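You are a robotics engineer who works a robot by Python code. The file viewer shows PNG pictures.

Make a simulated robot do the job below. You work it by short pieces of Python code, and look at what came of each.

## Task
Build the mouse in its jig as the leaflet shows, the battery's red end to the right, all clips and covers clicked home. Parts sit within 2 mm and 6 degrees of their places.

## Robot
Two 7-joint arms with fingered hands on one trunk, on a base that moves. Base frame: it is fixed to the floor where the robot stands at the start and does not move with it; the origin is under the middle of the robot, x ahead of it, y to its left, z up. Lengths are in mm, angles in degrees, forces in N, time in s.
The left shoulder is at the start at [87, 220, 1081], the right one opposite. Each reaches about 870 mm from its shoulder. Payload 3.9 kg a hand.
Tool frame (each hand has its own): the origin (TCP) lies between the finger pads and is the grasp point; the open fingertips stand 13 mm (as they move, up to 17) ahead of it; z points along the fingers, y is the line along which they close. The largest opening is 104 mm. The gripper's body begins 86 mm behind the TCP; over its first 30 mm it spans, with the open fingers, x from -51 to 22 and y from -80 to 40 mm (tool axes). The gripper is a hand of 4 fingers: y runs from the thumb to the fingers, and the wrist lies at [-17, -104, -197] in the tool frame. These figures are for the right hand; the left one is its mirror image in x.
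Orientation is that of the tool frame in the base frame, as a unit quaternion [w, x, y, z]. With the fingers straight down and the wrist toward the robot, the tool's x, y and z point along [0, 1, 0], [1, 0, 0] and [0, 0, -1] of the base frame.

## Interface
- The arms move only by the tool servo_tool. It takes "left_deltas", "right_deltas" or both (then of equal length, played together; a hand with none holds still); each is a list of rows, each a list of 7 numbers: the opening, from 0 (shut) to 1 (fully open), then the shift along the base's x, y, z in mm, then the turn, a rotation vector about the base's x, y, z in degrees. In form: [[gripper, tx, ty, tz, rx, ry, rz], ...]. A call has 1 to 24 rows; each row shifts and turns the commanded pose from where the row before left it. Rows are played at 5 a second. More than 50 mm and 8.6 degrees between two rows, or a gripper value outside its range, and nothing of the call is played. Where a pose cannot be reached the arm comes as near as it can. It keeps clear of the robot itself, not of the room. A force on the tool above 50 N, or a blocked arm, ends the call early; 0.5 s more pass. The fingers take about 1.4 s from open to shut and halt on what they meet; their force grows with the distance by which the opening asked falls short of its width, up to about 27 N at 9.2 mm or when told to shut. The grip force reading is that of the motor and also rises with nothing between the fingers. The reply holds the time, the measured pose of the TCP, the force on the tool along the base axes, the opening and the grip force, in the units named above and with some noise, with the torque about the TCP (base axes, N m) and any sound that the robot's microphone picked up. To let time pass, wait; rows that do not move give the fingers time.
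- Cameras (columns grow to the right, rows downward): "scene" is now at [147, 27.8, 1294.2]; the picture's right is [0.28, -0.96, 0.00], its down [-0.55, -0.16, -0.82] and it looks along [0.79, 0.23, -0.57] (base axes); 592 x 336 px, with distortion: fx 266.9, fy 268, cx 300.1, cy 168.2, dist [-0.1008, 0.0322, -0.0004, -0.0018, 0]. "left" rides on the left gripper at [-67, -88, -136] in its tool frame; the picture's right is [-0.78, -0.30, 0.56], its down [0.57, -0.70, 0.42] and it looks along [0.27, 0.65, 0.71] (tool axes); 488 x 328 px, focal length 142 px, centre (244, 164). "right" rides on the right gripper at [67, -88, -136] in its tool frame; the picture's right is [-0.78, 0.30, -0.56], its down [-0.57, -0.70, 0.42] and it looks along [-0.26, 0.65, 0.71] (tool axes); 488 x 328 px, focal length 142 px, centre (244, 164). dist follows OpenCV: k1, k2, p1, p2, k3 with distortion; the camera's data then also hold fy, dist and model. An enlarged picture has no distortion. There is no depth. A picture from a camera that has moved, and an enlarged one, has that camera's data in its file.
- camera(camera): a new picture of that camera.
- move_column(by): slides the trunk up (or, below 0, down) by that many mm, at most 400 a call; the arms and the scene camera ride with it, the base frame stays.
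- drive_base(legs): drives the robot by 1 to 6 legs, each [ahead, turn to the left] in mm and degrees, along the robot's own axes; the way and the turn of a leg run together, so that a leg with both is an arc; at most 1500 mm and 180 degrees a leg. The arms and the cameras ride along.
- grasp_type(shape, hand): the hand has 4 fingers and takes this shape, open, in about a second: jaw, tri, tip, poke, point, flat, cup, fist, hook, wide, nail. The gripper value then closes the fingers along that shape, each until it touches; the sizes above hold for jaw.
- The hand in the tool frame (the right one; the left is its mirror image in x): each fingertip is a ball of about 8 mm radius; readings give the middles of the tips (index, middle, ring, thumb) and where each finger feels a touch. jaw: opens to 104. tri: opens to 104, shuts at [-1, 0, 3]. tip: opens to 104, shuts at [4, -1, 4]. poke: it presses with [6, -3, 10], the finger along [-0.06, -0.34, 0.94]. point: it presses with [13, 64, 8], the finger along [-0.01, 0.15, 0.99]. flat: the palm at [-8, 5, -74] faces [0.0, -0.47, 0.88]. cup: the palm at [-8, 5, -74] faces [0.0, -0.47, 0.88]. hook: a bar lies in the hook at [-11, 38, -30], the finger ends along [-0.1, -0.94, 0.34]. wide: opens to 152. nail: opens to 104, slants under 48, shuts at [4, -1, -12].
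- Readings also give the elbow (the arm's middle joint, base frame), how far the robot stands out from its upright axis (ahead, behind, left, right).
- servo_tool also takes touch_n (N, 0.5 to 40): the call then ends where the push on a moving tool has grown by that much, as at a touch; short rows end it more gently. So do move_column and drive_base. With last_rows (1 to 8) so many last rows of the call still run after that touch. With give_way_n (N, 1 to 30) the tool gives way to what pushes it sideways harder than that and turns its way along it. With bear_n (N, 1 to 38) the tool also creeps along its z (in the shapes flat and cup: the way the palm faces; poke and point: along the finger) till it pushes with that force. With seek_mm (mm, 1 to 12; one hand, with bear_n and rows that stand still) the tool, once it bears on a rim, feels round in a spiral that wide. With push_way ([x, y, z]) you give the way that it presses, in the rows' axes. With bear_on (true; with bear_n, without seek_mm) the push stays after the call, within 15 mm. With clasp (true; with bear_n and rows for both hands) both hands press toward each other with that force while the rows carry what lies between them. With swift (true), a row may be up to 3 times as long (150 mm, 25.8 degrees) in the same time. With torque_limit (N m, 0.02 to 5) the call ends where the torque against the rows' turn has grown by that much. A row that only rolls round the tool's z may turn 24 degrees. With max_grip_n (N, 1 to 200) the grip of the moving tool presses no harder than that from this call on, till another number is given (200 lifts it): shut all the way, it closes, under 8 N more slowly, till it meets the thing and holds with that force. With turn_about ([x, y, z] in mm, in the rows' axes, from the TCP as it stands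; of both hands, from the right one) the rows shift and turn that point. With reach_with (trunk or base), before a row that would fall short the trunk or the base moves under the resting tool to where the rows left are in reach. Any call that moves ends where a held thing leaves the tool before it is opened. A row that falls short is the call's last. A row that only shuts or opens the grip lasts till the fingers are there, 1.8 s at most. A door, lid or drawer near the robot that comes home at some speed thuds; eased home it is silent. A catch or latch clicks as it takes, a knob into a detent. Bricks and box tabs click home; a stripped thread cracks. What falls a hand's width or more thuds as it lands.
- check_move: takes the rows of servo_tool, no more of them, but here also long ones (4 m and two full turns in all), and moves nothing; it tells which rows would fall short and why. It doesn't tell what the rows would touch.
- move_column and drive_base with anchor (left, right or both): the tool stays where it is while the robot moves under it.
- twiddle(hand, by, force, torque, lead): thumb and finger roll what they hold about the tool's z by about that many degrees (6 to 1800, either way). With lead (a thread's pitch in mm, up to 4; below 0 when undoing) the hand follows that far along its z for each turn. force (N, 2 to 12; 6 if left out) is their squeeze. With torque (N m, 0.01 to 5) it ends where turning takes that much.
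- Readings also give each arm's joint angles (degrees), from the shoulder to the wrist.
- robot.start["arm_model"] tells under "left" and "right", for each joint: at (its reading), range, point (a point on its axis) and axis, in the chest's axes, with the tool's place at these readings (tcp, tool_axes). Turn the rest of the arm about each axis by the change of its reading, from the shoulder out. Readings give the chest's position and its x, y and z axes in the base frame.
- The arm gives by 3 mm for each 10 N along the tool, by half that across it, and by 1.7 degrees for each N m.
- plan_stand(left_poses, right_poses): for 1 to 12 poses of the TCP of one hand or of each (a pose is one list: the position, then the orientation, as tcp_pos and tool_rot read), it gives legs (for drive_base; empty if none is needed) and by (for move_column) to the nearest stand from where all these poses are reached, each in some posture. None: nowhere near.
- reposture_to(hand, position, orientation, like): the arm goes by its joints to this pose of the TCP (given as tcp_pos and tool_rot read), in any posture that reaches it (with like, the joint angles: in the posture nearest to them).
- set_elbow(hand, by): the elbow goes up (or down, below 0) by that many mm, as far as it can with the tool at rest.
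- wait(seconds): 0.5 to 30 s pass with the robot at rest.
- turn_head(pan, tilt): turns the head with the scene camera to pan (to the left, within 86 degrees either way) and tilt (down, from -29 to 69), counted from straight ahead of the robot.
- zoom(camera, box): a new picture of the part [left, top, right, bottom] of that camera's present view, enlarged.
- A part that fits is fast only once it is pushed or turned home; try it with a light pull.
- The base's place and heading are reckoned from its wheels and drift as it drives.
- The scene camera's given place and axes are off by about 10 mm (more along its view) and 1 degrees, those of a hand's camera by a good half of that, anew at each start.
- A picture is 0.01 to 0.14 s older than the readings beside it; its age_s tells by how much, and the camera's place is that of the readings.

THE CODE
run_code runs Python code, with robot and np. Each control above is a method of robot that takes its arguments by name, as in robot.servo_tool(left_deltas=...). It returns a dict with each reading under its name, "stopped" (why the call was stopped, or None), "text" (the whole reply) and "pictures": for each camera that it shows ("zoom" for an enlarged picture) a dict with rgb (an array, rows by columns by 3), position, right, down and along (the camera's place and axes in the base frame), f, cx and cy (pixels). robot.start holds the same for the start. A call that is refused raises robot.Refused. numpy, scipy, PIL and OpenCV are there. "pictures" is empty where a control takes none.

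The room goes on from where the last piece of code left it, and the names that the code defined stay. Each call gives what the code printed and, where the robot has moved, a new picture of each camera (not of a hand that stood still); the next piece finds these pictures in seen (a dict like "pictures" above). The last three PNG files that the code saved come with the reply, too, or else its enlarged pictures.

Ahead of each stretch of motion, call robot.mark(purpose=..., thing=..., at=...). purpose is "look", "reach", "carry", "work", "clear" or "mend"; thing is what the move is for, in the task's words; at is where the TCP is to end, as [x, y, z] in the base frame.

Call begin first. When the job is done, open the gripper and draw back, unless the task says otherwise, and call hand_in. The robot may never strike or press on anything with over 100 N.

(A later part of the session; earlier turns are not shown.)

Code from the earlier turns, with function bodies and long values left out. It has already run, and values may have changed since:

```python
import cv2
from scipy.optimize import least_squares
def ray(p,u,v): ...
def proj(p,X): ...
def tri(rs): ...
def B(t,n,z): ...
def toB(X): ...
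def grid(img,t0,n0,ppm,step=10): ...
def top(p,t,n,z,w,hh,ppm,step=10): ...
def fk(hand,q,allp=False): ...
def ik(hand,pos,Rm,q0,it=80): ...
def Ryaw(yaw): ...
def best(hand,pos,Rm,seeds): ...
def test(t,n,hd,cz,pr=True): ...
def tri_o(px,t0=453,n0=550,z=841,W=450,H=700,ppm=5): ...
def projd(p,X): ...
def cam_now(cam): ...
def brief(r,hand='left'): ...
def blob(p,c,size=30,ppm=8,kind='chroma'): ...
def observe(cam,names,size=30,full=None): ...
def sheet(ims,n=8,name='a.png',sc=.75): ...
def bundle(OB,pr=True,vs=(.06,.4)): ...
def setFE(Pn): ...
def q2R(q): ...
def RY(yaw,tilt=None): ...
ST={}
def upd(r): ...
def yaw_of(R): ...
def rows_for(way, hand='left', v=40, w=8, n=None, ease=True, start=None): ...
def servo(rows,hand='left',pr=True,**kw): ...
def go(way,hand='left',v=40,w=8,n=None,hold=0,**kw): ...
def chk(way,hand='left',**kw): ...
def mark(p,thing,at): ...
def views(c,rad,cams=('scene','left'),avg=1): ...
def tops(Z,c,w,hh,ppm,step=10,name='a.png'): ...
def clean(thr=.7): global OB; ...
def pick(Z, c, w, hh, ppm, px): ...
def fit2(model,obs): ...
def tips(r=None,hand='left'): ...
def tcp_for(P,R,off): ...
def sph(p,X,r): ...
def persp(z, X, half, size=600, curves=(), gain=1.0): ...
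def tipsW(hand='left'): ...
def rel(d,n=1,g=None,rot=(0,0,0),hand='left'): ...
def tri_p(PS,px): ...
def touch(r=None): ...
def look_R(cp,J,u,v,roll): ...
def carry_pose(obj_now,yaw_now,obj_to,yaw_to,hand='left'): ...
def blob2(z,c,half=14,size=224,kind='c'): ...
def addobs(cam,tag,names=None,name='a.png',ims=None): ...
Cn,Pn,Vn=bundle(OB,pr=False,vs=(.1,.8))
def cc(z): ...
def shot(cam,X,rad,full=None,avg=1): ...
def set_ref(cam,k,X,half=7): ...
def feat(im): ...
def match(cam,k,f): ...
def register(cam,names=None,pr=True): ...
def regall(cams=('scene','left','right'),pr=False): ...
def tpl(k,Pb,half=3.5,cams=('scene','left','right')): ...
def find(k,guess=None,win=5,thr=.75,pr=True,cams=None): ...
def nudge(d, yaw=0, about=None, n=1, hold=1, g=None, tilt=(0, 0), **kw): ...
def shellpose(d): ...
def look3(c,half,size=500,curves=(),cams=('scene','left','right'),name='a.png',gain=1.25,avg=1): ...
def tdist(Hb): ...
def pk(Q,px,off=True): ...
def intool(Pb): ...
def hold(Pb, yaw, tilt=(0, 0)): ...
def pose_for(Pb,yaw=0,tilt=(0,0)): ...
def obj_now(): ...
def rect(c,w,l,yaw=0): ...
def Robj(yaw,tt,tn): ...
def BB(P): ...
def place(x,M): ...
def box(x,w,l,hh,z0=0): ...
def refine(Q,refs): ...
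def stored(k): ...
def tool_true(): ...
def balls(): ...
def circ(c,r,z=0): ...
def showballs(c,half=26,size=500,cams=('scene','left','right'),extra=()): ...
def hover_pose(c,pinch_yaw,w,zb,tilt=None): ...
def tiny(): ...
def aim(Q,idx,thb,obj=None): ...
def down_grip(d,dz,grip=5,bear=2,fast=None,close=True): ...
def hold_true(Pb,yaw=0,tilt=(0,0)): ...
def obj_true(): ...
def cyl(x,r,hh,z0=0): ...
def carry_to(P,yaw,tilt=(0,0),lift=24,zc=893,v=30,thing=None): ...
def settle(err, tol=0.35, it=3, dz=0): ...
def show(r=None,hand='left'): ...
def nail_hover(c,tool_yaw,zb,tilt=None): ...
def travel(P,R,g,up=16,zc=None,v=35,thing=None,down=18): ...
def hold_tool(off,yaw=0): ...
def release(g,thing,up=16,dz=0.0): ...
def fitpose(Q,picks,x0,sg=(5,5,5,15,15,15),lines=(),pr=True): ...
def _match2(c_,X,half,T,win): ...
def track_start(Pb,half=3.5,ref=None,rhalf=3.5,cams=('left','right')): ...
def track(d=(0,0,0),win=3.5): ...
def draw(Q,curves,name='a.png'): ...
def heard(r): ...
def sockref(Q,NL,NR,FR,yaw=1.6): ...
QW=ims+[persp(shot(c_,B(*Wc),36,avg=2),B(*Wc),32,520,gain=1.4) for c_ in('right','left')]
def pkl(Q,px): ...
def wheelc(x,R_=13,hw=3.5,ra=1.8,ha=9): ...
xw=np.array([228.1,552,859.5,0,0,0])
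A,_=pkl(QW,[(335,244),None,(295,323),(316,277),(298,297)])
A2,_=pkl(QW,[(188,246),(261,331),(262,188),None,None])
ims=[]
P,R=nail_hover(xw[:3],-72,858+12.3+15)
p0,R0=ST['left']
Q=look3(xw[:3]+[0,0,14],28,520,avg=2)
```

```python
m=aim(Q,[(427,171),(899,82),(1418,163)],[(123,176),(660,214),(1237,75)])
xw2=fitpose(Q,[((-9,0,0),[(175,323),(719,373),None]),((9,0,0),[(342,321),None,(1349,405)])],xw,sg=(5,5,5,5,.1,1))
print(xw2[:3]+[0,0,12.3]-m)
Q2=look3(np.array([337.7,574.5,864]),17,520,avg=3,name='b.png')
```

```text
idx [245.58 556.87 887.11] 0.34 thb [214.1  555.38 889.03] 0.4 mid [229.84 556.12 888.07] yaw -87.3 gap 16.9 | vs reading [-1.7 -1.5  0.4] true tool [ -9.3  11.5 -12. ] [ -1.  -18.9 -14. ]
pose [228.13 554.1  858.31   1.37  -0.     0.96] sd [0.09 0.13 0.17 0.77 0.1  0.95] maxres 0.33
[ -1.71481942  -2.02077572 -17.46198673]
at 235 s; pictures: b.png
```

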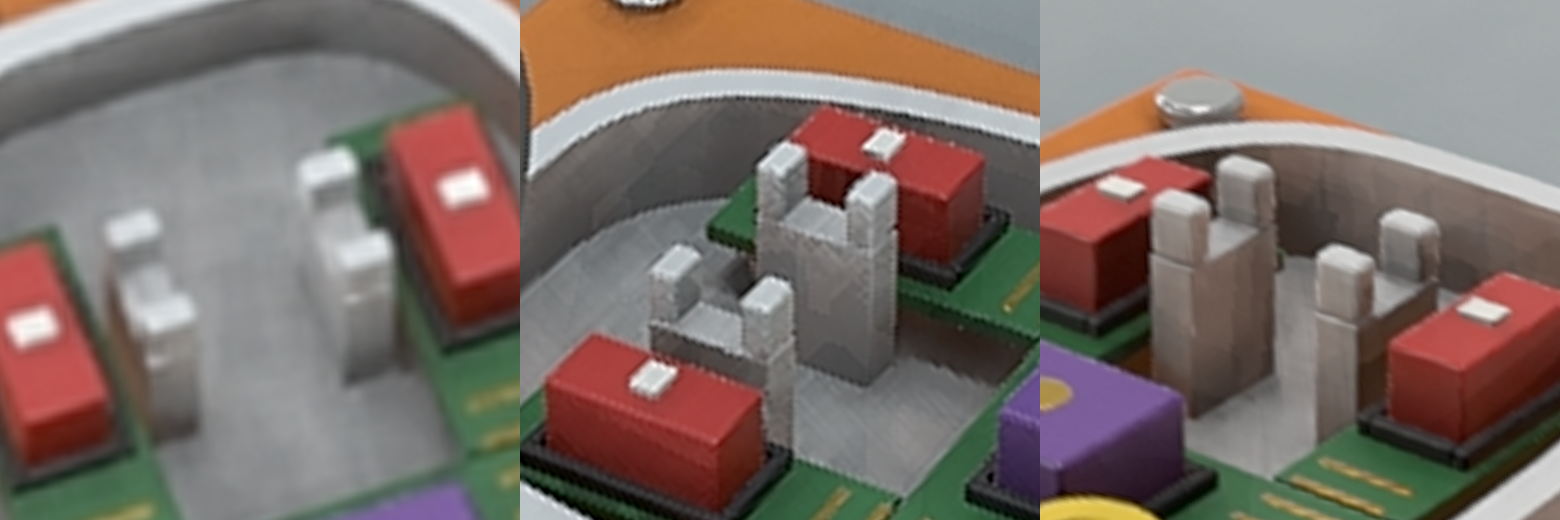

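```python
PG=[pk(Q2,p) for p in ([(167,309),(768,294),(1181,201)],[(132,226),(675,260),(1245,166)],[(364,246),(872,186),(1344,255)],[(328,163),(783,157),(1409,219)])]
print(PG);PG=np.array([p[0] for p in PG]);FK=PG.mean(0);print(FK)
mark('reach','wheel',ST['left'][0]+B(-1.7,-2,-17.4))
r=servo(rel((-1.7,-2.0,-8),2)+rel((0,0,-9.2),4)+rel((0,0,0),1),touch_n=2);touch()
register('left',['w1','w2','tFR','tNR','jNL','jFL','jNR'],pr=False)
Q=look3(xw[:3]+[0,0,8],22,520,avg=2)
```

```text
[(array([330.32, 571.02, 867.29]), 0.16), (array([330.14, 577.79, 867.36]), 0.15), (array([343.86, 571.32, 867.45]), 0.1), (array([343.74, 578.12, 867.4 ]), 0.12)]
[337.015  574.5625 867.375 ]
t236.8 tcp [227.6 558.2 856.2] yaw -71.9 tilt [0.2 0.1] F [ 1.1 -0.3 -0.6] w 17.7 g 0.0 cz 1270.2  
[]
at 237 s; pictures: scene, left, a.png
```

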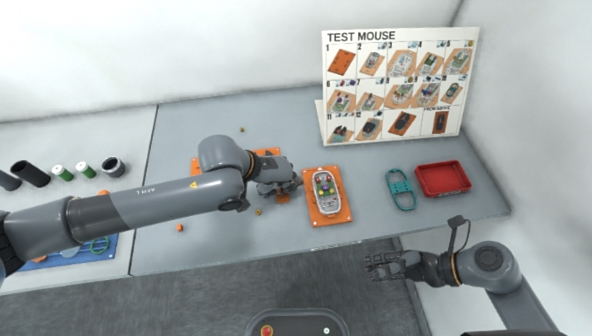

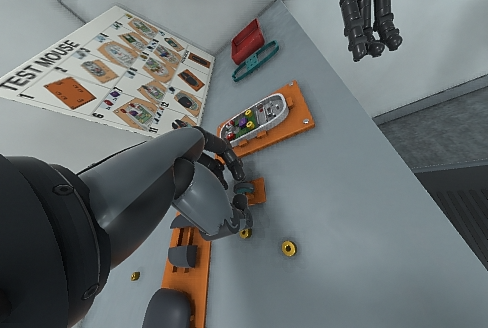

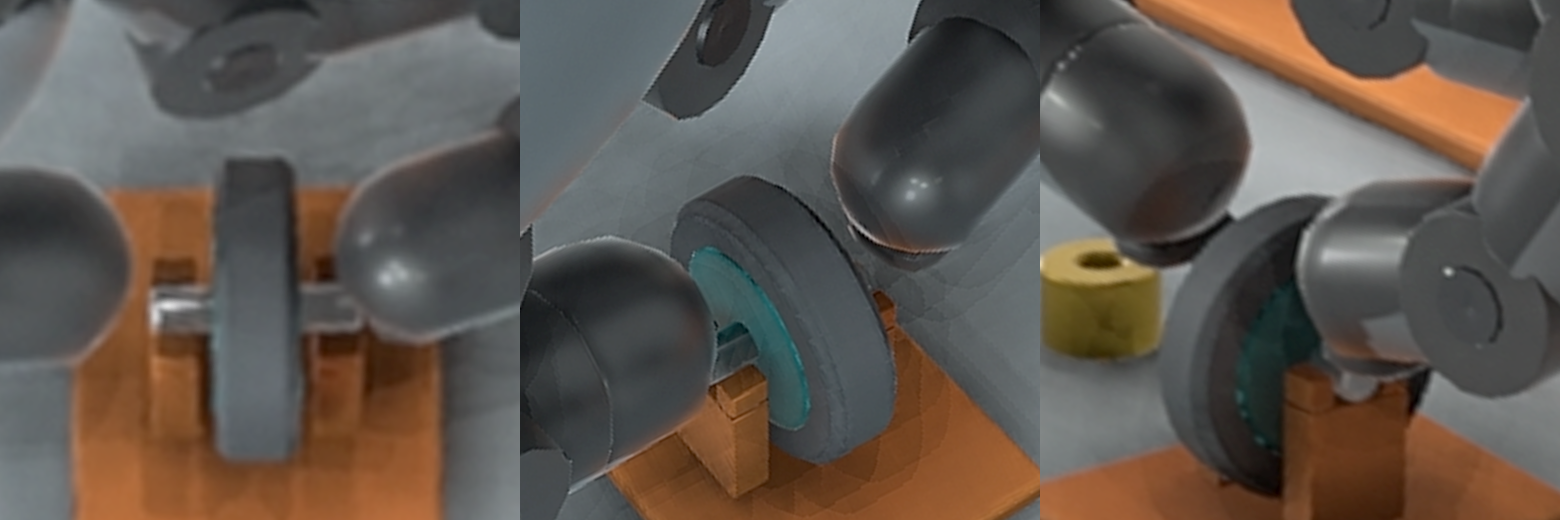

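```python
m=aim(Q,[(420,256),(915,166),(1382,272)],[(36,263),(612,341),(1156,146)])
print(xw2[:3]+[0,0,12.3]-m)
```

```text
idx [241.69 553.1  869.61] 0.43 thb [209.58 551.67 871.28] 0.31 mid [225.64 552.38 870.44] yaw -87.5 gap 17.5 | vs reading [-2.3 -1.3  1.2] true tool [ -7.   11.5 -13.2] [  1.5 -19.5 -15. ]
[2.49018058 1.71922428 0.16301327]
at 237 s; pictures: none, as the robot has not moved
```

```python
r=servo(rel((3.3,1.7,.5),1,g=.13)+rel((0,0,0),1,g=0.0)+rel((0,0,0),1,g=0.0),max_grip_n=5);tips();touch()
register('left',['w1','w2','tFR','tNR','jNL','jFL','jNR'],pr=False)
Q=look3(xw[:3]+[0,0,8],22,520,avg=2)
```

```text
t238.7 tcp [230.1 557.9 857.3] yaw -71.9 tilt [0.2 0.1] F [-0.5  0.3  1.3] w 2.8 g 5.2 cz 1270.2  
tool idx [ -7.9   7.2 -12.3] thb [  0.2 -10.1 -12.8] | idx [239.4 552.6 869.6] thb [220.4 555.  870.1] mid [229.9  553.79 869.84] pinch yaw -97.0
['left_mean force: [0.18, -0.02, 0.02]', 'left_touch: [[-3.6, 2.4, -11.0], -, -, [-2.8, -5.5, -10.3]]']
at 239 s; pictures: scene, left, a.png
```

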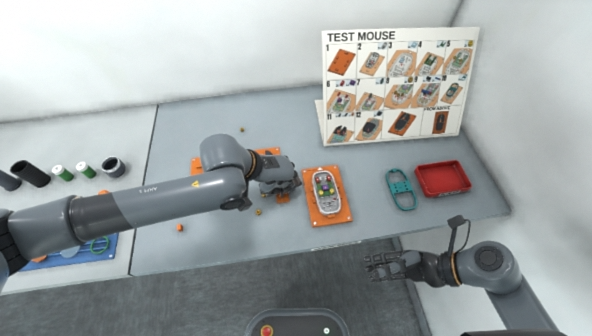

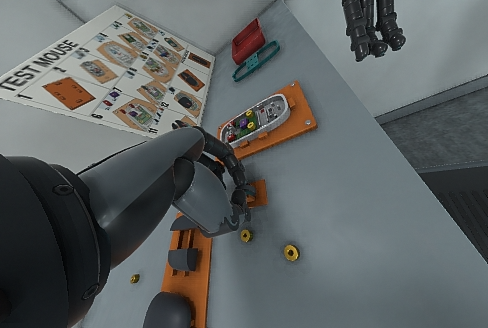

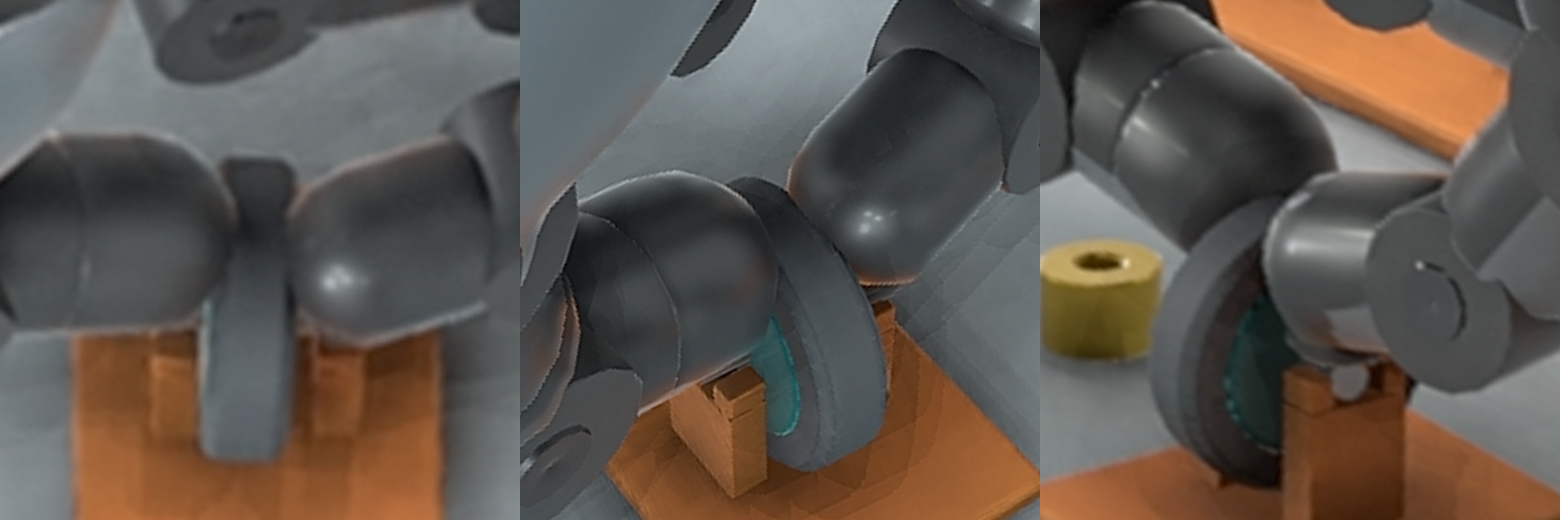

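```python
hold((229.5,554,857.8),-5)
r=carry_to([FK[0],FK[1],885.5],1.3,lift=27,zc=896,thing='wheel');tips()
regall()
Q=look3([FK[0],FK[1],879],24,520,avg=2)
```

```text
['left_touch: [[-6.0, 2.5, -10.1], -, -, [-2.7, -4.8, -10.3]]']
t241.2 tcp [337.  579.  884.4] yaw -65.5 tilt [-0.  -0.2] F [-0.4 -0.3 -0.6] w 2.9 g 5.0 cz 1270.2  
['left_touch: [[-4.5, 1.4, -9.5], -, -, [-3.1, -5.4, -11.0]]']
tool idx [ -7.9   7.2 -12.3] thb [  0.2 -10.1 -12.8] | idx [346.9 574.8 896.7] thb [327.8 575.  897.2] mid [337.3  574.91 896.97] pinch yaw -90.6
at 241 s; pictures: scene, left, a.png
```

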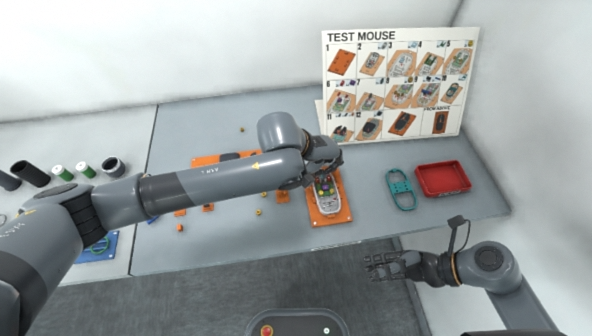

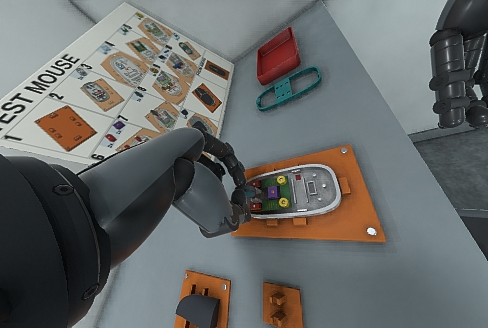

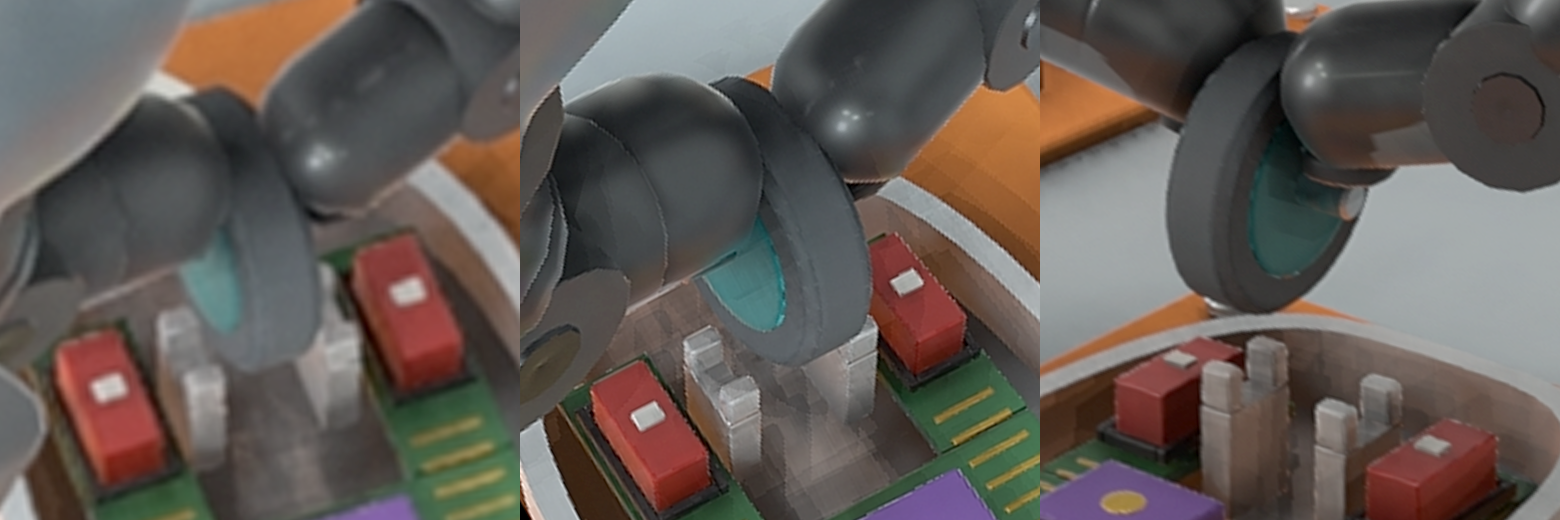

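```python
def segd(uv,p):
    A=uv[:-1];Bq=uv[1:];d=Bq-A;t_=np.clip(((p-A)*d).sum(1)/np.maximum((d*d).sum(1),1e-9),0,1);c=A+d*t_[:,None];k=np.linalg.norm(p-c,axis=1).argmin()
    w=p-c[k];return np.linalg.norm(w)*np.sign(d[k,0]*w[1]-d[k,1]*w[0])
def fitc(Q,x0,pts=(),curves=(),sil=(),sg=(5,5,5,15,15,15),pr=True):
    # pts: (model pt, [px per view]); curves: (model polyline, [px in sheet]); sil: (model pts, [px in sheet]) convex outline
    n=Q[0]['rgb'].shape[1];x0=np.array(x0,float)
    def rs(x):
        e=[];s=[((B(*x[:3])-q['position'])@q['along'])/q['f']/.12 for q in Q]
        for m,px in pts:
            X=place(x,m)
            for i,(q,p) in enumerate(zip(Q,px)):
                if p is not None: e+=list((proj(q,X)-[p[0]-i*n,p[1]])*s[i])
        for kind,L in((0,curves),(1,sil)):
            for M,ps in L:
                X=place(x,M);uvs={}
                for p in ps:
                    i=int(p[0]//n)
                    if i not in uvs:
                        uv=proj(Q[i],X)
                        if kind:
                            from scipy.spatial import ConvexHull
                            v=ConvexHull(uv).vertices;uv=uv[np.r_[v,v[0]]]
                        uvs[i]=uv
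                    e.append(segd(uvs[i],np.array([p[0]-i*n,p[1]],float))*s[i])
        return np.r_[e,(x-x0)/np.array(sg)]
    s=least_squares(rs,x0,loss='soft_l1',f_scale=2,diff_step=None,x_scale=[1,1,1,5,5,5])
    if pr: print('pose',s.x.round(2),'sd',np.sqrt(np.diag(np.linalg.inv(s.jac.T@s.jac))).round(2),'res',(s.fun[:-6]*.12).round(1).tolist())
    return s.x
a_=np.linspace(0,2*np.pi,73)
circT=lambda t_,r_:np.c_[np.full(73,t_),r_*np.cos(a_),r_*np.sin(a_)]
circZ=lambda z_,r_:np.c_[r_*np.cos(a_),r_*np.sin(a_),np.full(73,z_)]
TY=np.vstack([circT(-2.5,12.9),circT(2.5,12.9),circT(-3.5,11.9),circT(3.5,11.9)])
Q=look3([FK[0],FK[1],878],20,640,avg=3,gain=1.5)
```

```text
at 241 s; pictures: a.png
```

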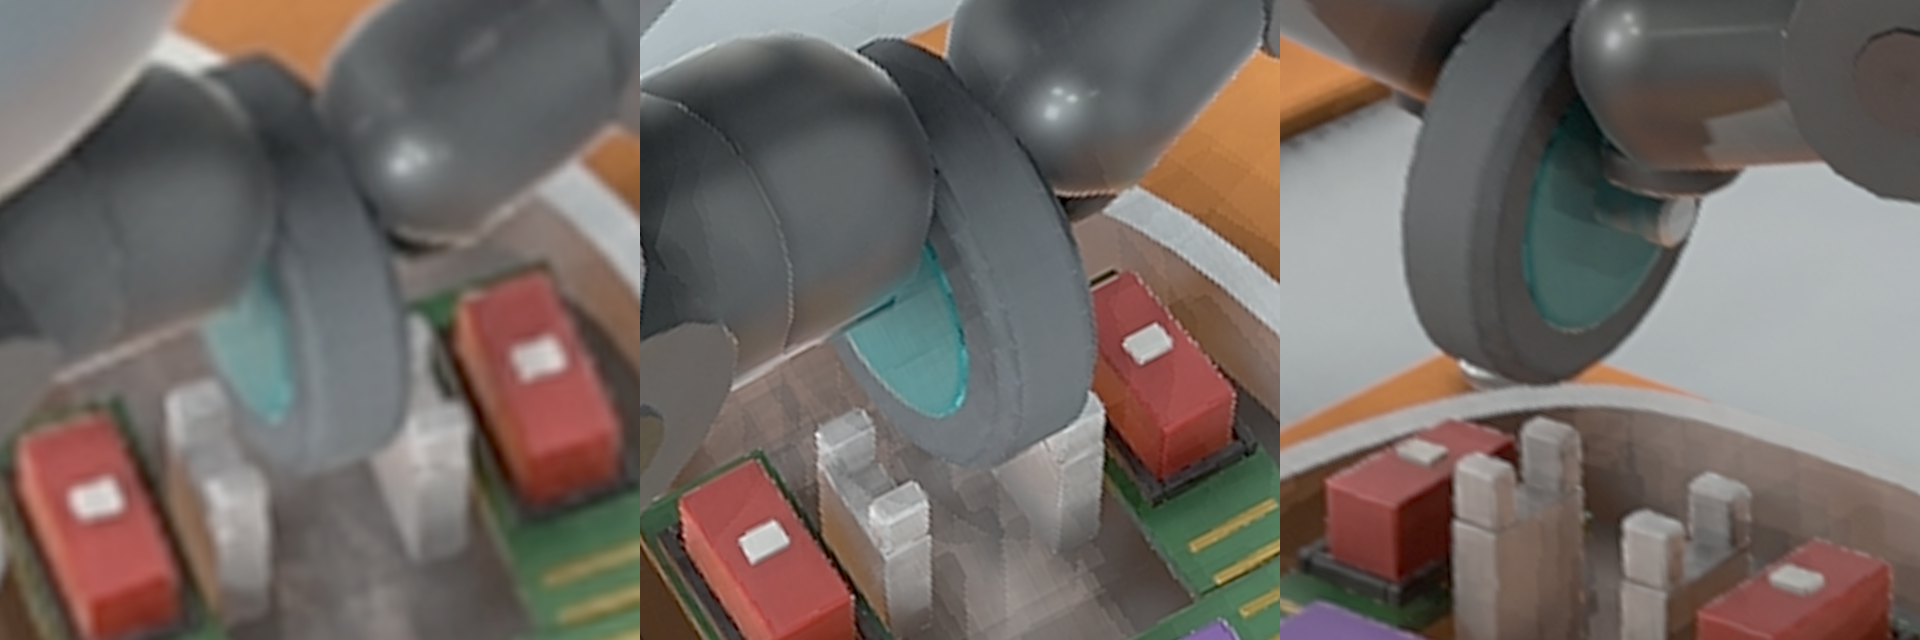

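```python
refine(Q,[(PG[0],[(234,482),(899,498),(1485,464)]),(PG[1],[(194,396),(846,422),(1551,428)]),(PG[2],[(438,418),None,(1653,521)]),(PG[3],[None,None,(1721,484)])])
xw3=fitc(Q,[FK[0],FK[1],885,1,0,0],pts=[((9,0,0),[None,None,(1678,222)])],
 curves=[(circT(-3.7,8.4),[(272,421),(292,390),(284,320),(230,378),(940,416),(968,385),(955,300),(880,385),(850,340)]),(circT(3.7,8.4),[(1527,250),(1570,332),(1625,305),(1548,155)])],
 sil=[(TY,[(255,53),(300,85),(385,250),(406,360),(370,455),(300,474),(900,38),(1000,130),(1080,270),(1092,360),(1040,443),(975,467),(1403,240),(1430,125),(1430,340),(1540,384),(1620,345),(1690,240)])],sg=(5,5,5,15,.05,15))
print(xw3[:3]-FK)
draw(Q,[place(xw3,circT(t_,r_)) for t_,r_ in((-2.5,12.9),(2.5,12.9),(-3.7,8.4),(3.7,8.4),(9,1.8),(-9,1.8))])
```

```text
view 0 [[-0.22, -0.07], [-0.44, -0.02], [-0.06, -0.05]]
view 1 [[0.09, -0.14], [0.12, -0.24]]
view 2 [[0.1, -0.03], [0.09, -0.01], [0.06, 0.07], [0.18, 0.03]]
pose [334.26 573.73 886.82   6.16  -0.     3.29] sd [0.05 0.08 0.08 0.44 0.05 0.38] res [0.2, -0.1, -0.4, -0.7, -0.7, 0.1, -0.3, -0.4, -0.4, -0.4, -0.1, 0.3, 0.2, 0.1, 0.3, -0.3, 0.0, 0.1, 0.3, 0.1, 0.1, -0.3, 0.7, 0.4, 0.3, -0.0, 0.0, 0.1, 0.5, 0.2, 0.6, 0.3, -0.2]
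[-2.75572673 -0.83177305 19.44989954]
at 241 s; pictures: a.png
```

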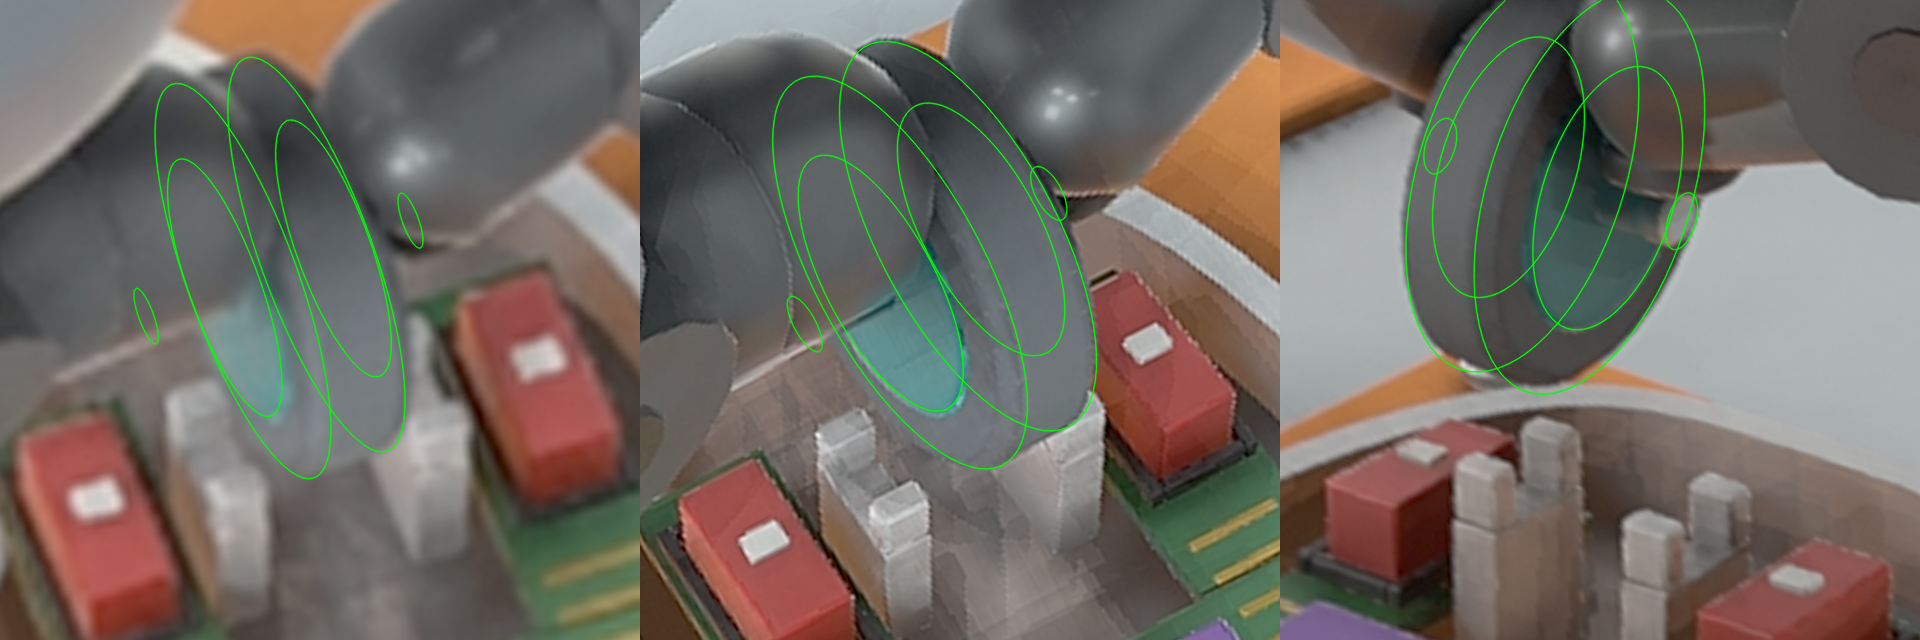

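```python
mark('carry','wheel',ST['left'][0]+B(2.8,.8,-21))
ab=obj_now()+[-1.5,0,1]
r=nudge((2.76,.83,-5),yaw=-4.9,tilt=(0,-3.0),about=ab,n=2,hold=0)
r=servo(rel((0,0,-9.5),4)+rel((0,0,0),1),touch_n=2);touch()
regall()
Q=look3([FK[0],FK[1],870],20,640,avg=3,gain=1.5)
```

```text
t242.0 tcp [341.1 579.8 880.2] yaw -70.4 tilt [ 3.2 -0.2] F [-0.7 -0.4 -0.1] w 2.9 g 4.3 cz 1270.2  
   asked [ 3.17  0.67 -4.9 ] read [ 4.11  0.89 -4.2 ]
t243.2 tcp [341.6 579.9 870.5] yaw -70.4 tilt [ 3.2 -0.2] F [0.6 0.1 0.4] w 2.9 g 4.7 cz 1270.2  
['left_touch: [[-5.4, 1.6, -10.0], -, -, [-3.5, -3.9, -11.0]]']
at 243 s; pictures: scene, left, a.png
```

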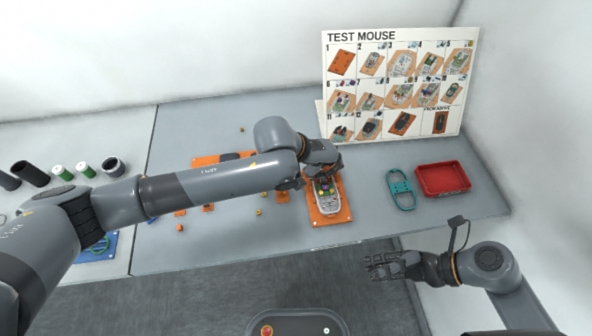

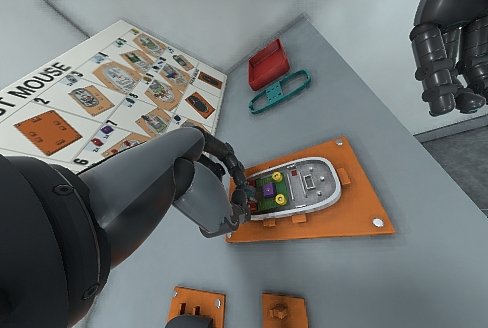

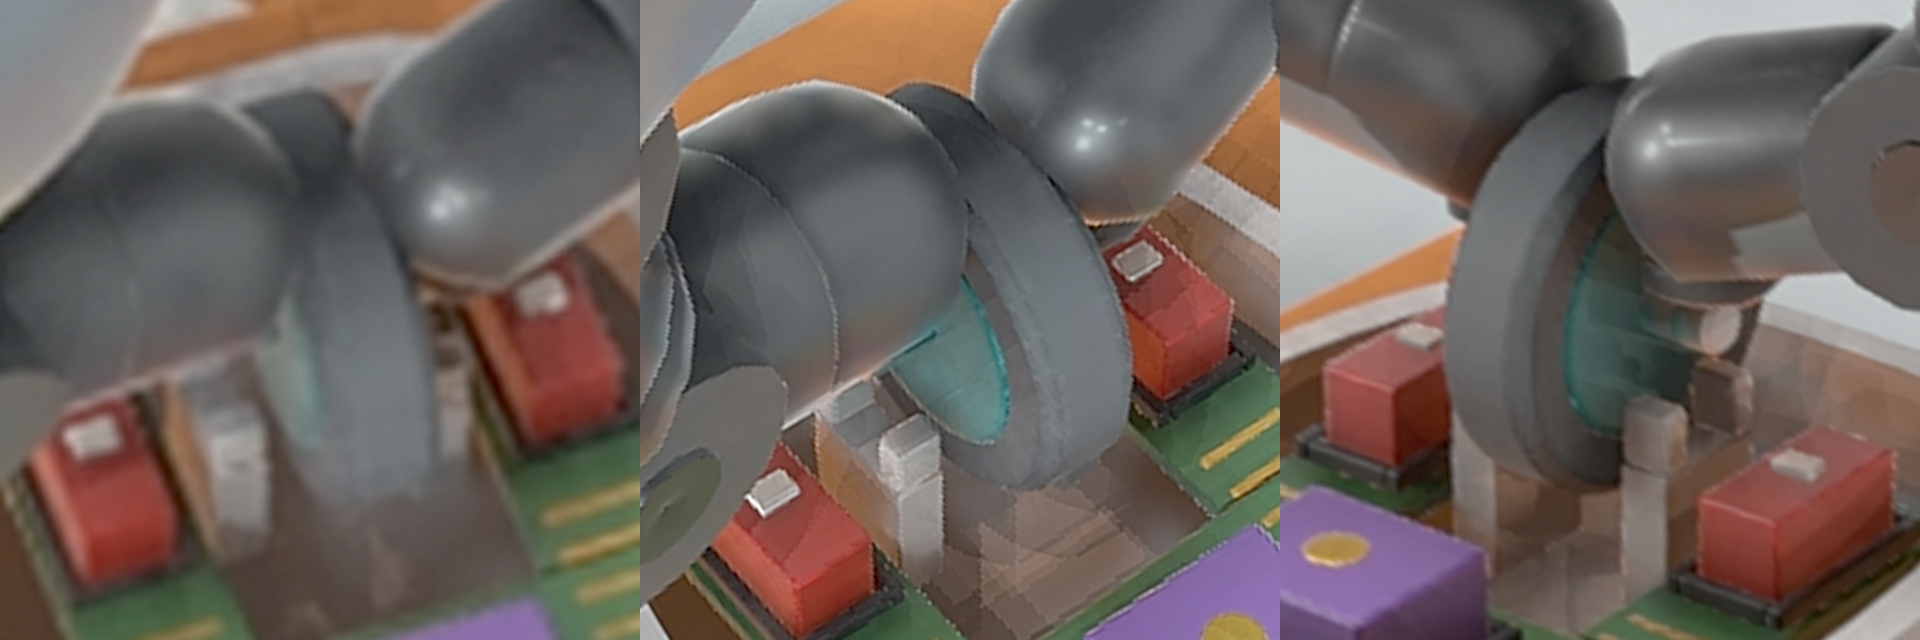

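```python
refine(Q,[(PG[0],[(232,420),(909,433),None]),(PG[1],[None,None,None]),(PG[2],[None,None,(1656,407)]),(PG[3],[None,None,(1724,368)])])
xw3=fitc(Q,[FK[0],FK[1],872,1,0,0],pts=[((9,0,0),[None,None,(1719,330)])],
 curves=[(circT(-3.7,8.6),[(312,448),(318,400),(302,320),(270,385),(985,443),(1010,405),(995,325),(930,405),(895,365)]),(circT(3.7,8.6),[(1568,350),(1605,433),(1580,270),(1610,215)])],
 sil=[(TY,[(305,87),(345,115),(420,300),(439,420),(420,495),(350,508),(930,83),(1040,170),(1115,290),(1132,390),(1090,466),(1025,490),(1446,330),(1480,185),(1545,108),(1475,445),(1580,492)])],sg=(5,5,5,15,.05,15))
print(xw3[:3]-FK)
draw(Q,[place(xw3,circT(t_,r_)) for t_,r_ in((-2.5,12.9),(2.5,12.9),(-3.7,8.6),(3.7,8.6),(9,1.8),(-9,1.8))])
```

```text
view 0 [[-0.29, 0.13]]
view 1 [[0.07, -0.06]]
view 2 [[0.22, 0.14], [0.29, -0.0]]
pose [337.7  574.33 872.61  -0.07  -0.    -0.  ] sd [0.05 0.06 0.08 0.38 0.05 0.37] res [0.3, -0.2, -0.0, -0.4, -0.4, -0.0, -0.2, -0.0, -0.4, 0.1, -0.0, -0.1, 0.0, 0.1, 0.1, -0.3, 0.0, -0.1, 0.1, -0.4, 0.1, -0.0, 0.6, 0.3, 0.3, -0.2, 0.1, 0.3, -0.0, 0.0, 0.1, 0.3]
[ 0.68030894 -0.23607684  5.23312431]
at 243 s; pictures: a.png
```

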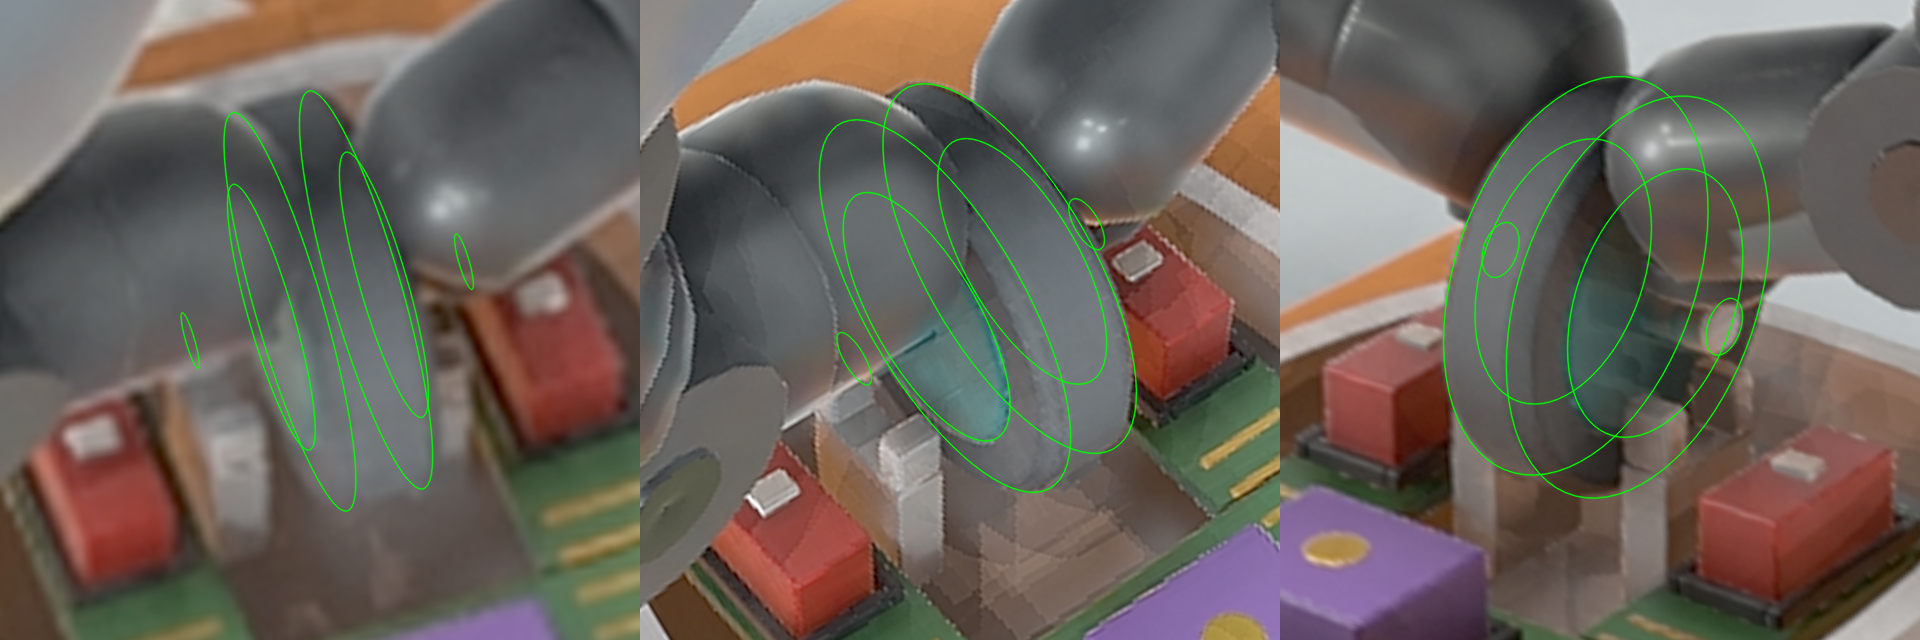

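```python
r=servo(rel((-.6,.2,-2.5),2,rot=(0,0,1.2))+rel((0,0,-7.2),9),touch_n=4);touch();heard(r)
regall()
Q=look3([FK[0],FK[1],868],20,640,avg=3,gain=1.5)
```

```text
t245.6 tcp [340.7 579.8 862.3] yaw -69.4 tilt [ 3.1 -0.1] F [-0.3  1.3  2.7] w 2.7 g 4.7 cz 1270.2  
['left_touch: [[-4.0, 0.7, -8.8], -, -, [-2.7, -5.4, -11.7]]']
HEARD: []
at 246 s; pictures: scene, left, a.png
```

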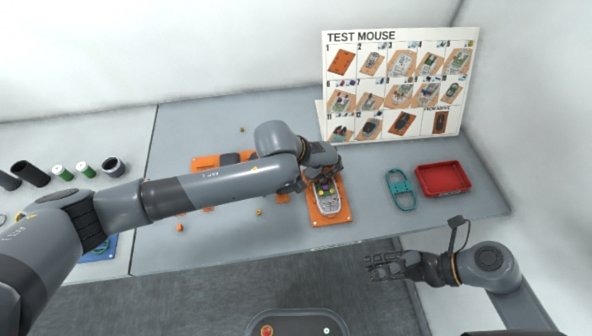

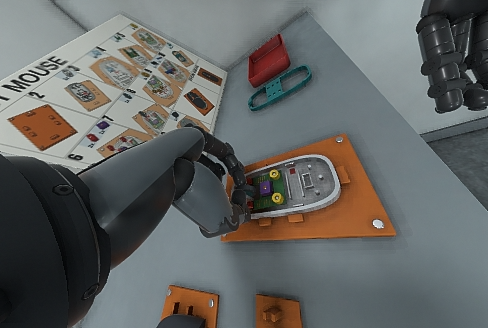

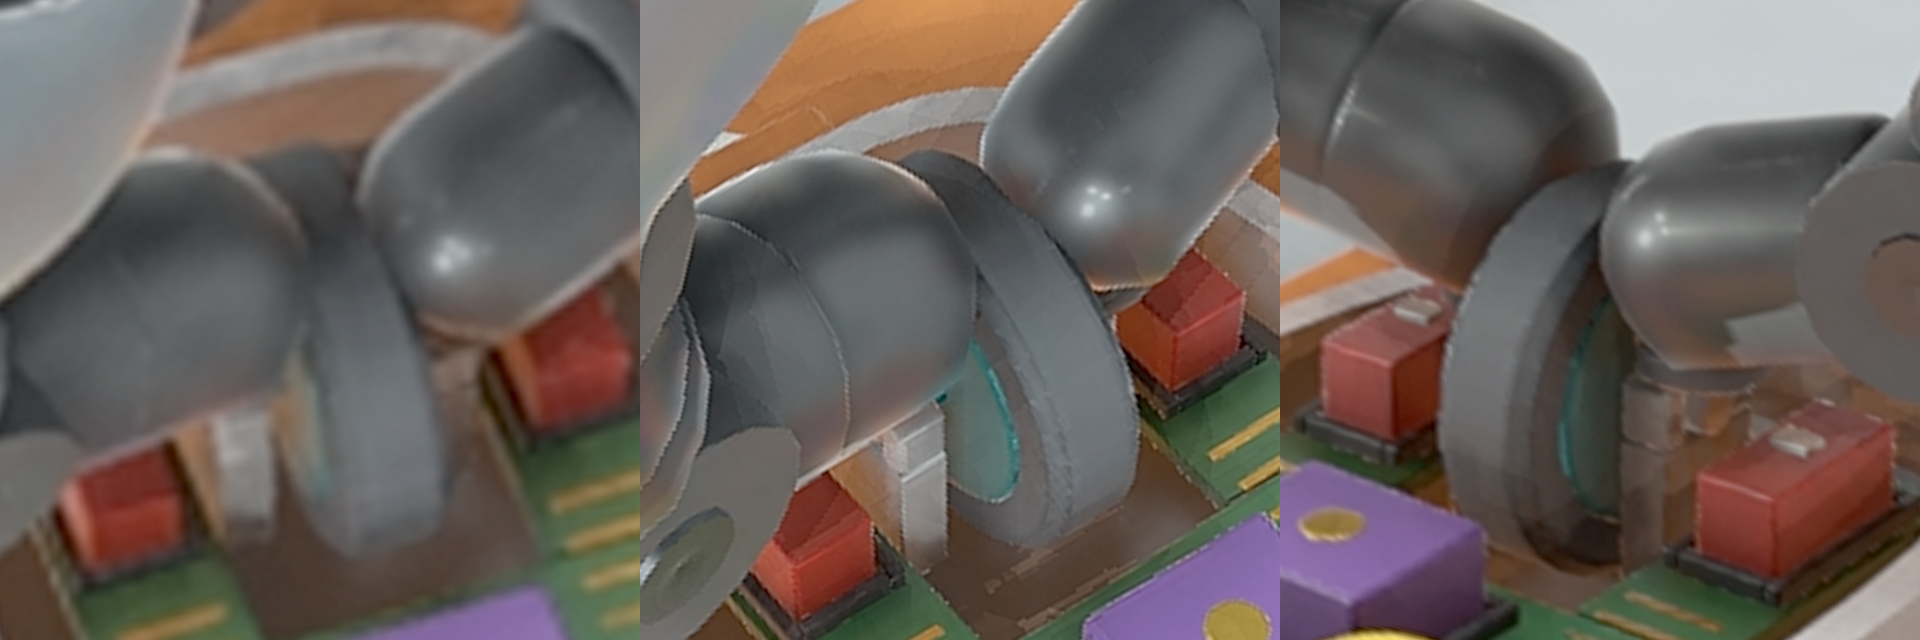

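```python
xw3=fitc(Q,[FK[0],FK[1],866,1,0,0],pts=[((9,0,0),[None,None,(1700,410)])],
 curves=[(circT(-3.7,8.6),[(322,495),(328,450),(995,502),(1020,465),(1000,380),(965,487)]),(circT(3.7,8.6),[(1562,435),(1600,517),(1575,355),(1605,300)])],
 sil=[(TY,[(310,143),(425,350),(446,470),(425,543),(355,556),(940,151),(1050,235),(1122,350),(1140,450),(1095,525),(1035,548),(1441,415),(1475,268),(1540,192)])],sg=(5,5,5,15,.05,15))
print(xw3[:3]-FK)
mark('work','wheel',ST['left'][0]+[0,0,-1])
r=servo(rel((0,0,-3.0),5),touch_n=6);touch();heard(r)
regall()
Q=look3([FK[0],FK[1],868],20,640,avg=3,gain=1.5)
```

```text
pose [338.08 573.62 864.96   0.39  -0.    -2.  ] sd [0.09 0.06 0.08 0.64 0.05 0.47] res [1.1, -0.0, 0.2, -0.2, -0.1, -0.2, -0.6, -0.1, -0.0, -0.0, 0.0, -0.0, -0.2, 0.1, 0.5, -0.1, 0.0, -0.2, 0.2, -0.0, 0.2, -0.1, 0.0, 0.3, -0.0, 0.0]
[ 1.06673665 -0.94484319 -2.41469509]
t247.5 tcp [340.8 580.1 861.9] yaw -69.4 tilt [ 3.1 -0.1] F [-0.4  0.2  2.3] w 2.9 g 5.1 cz 1270.1 STOP stopped in row 5 (left hand): the force on the tool changed by as much as w 
['left_touch: [[-4.5, 1.4, -9.1], -, -, [-3.0, -5.5, -10.0]]']
HEARD: []
at 247 s; pictures: scene, a.png
```

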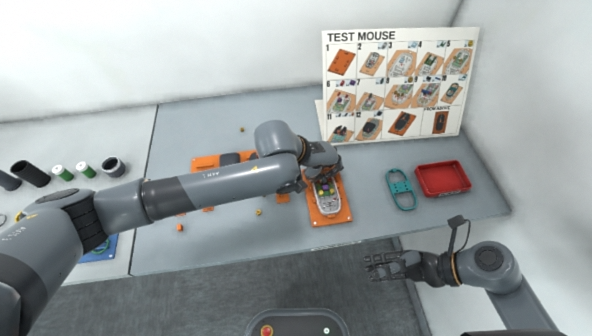

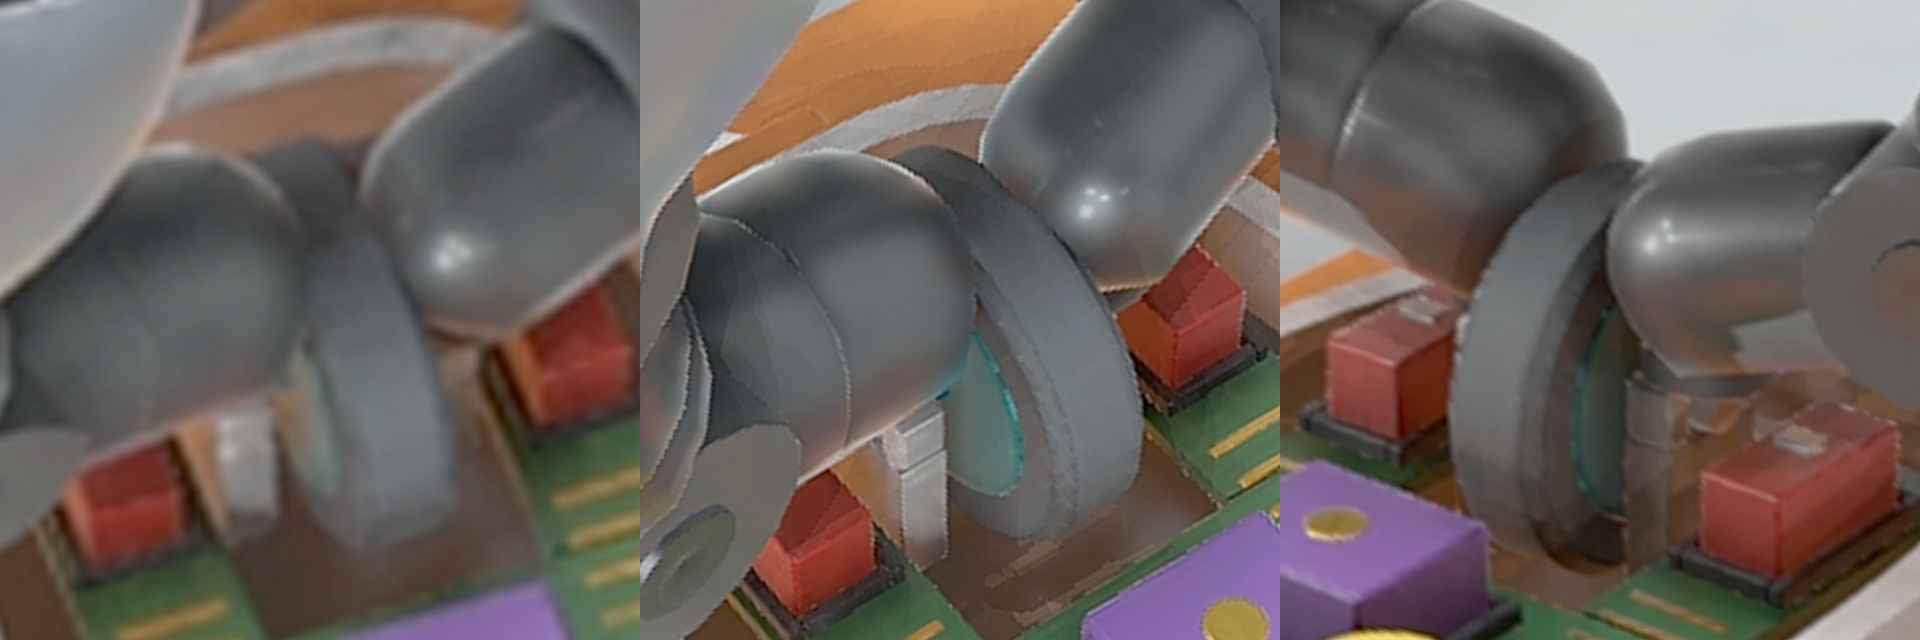

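```python
Q2=look3([337.4,503,856],27,640,avg=3,gain=1.1)
```

```text
at 247 s; pictures: a.png
```

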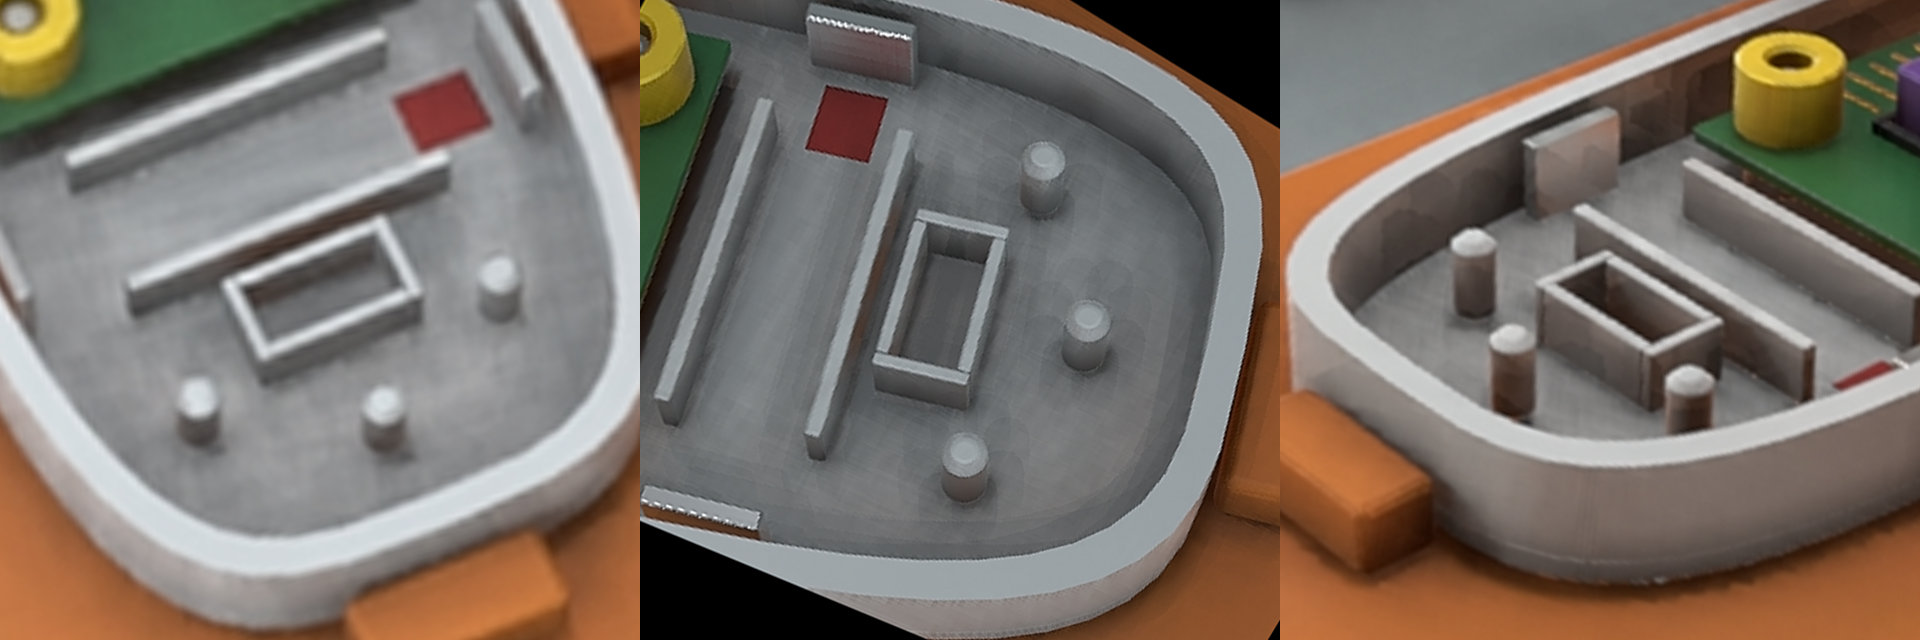

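```python
PIN=np.array([pk(Q2,p)[0] for p in ([(198,391),(965,450),(1473,236)],[(383,401),(1087,317),(1512,331)],[(498,268),(1043,158),(1689,373)])]);print(PIN)
HO=[pk(Q2,p) for p in ([(259,360),(970,377),(1537,287)],[(422,298),(1009,231),(1650,353)],[(385,217),(918,211),(1722,317)],[(221,280),(875,357),(1608,252)])];print(HO);HO=np.array([h[0] for h in HO]);print(HO.mean(0))
RB=[pk(Q2,p) for p in ([(129,291),(815,437),(1581,207)],[(447,157),(905,130),(1808,345)],[(69,166),(665,400),(1690,162)],[(383,38),(765,100),None])];print(RB);RB=np.array([h[0] for h in RB]);print(RB.mean(0))
print([pk(Q2,p) for p in ([(533,97),(912,33),None],[(485,5),(808,12),None],[None,(760,517),(1530,142)],[None,(645,493),(1612,110)])])
print('pin base',pk(Q2,[(199,427),(966,485),(1475,305)]))
print([ (k,toB(Pn[k]).round(1)) for k in ('w1','w2','w3')])
```

```text
[[324.73 499.25 859.83]
 [338.65 492.54 859.68]
 [352.44 499.82 859.62]]
[(array([331.46, 500.83, 857.46]), 0.54), (array([345.91, 501.01, 857.59]), 0.29), (array([345.83, 509.02, 857.83]), 0.23), (array([331.24, 508.84, 857.71]), 0.37)]
[338.61   504.925  857.6475]
[(array([323.6 , 511.59, 857.38]), 0.46), (array([353.17, 512.22, 857.57]), 0.1), (array([323.51, 524.43, 857.34]), 0.4), (array([352.76, 524.86, 857.71]), 0.19)]
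[338.26  518.275 857.5  ]
[(array([361.9 , 513.9 , 859.27]), 0.24), (array([361.68, 523.53, 859.29]), 0.16), (array([315.08, 513.13, 859.96]), 0.0), (array([314.79, 522.7 , 859.72]), 0.19)]
pin base (array([324.61, 499.21, 852.75]), 0.29)
[('w1', array([181.7, 563.1, 845.1])), ('w2', array([164.1, 515.5, 845.1])), ('w3', array([135.2, 790.2, 845.1]))]
at 247 s; pictures: none, as the robot has not moved
```

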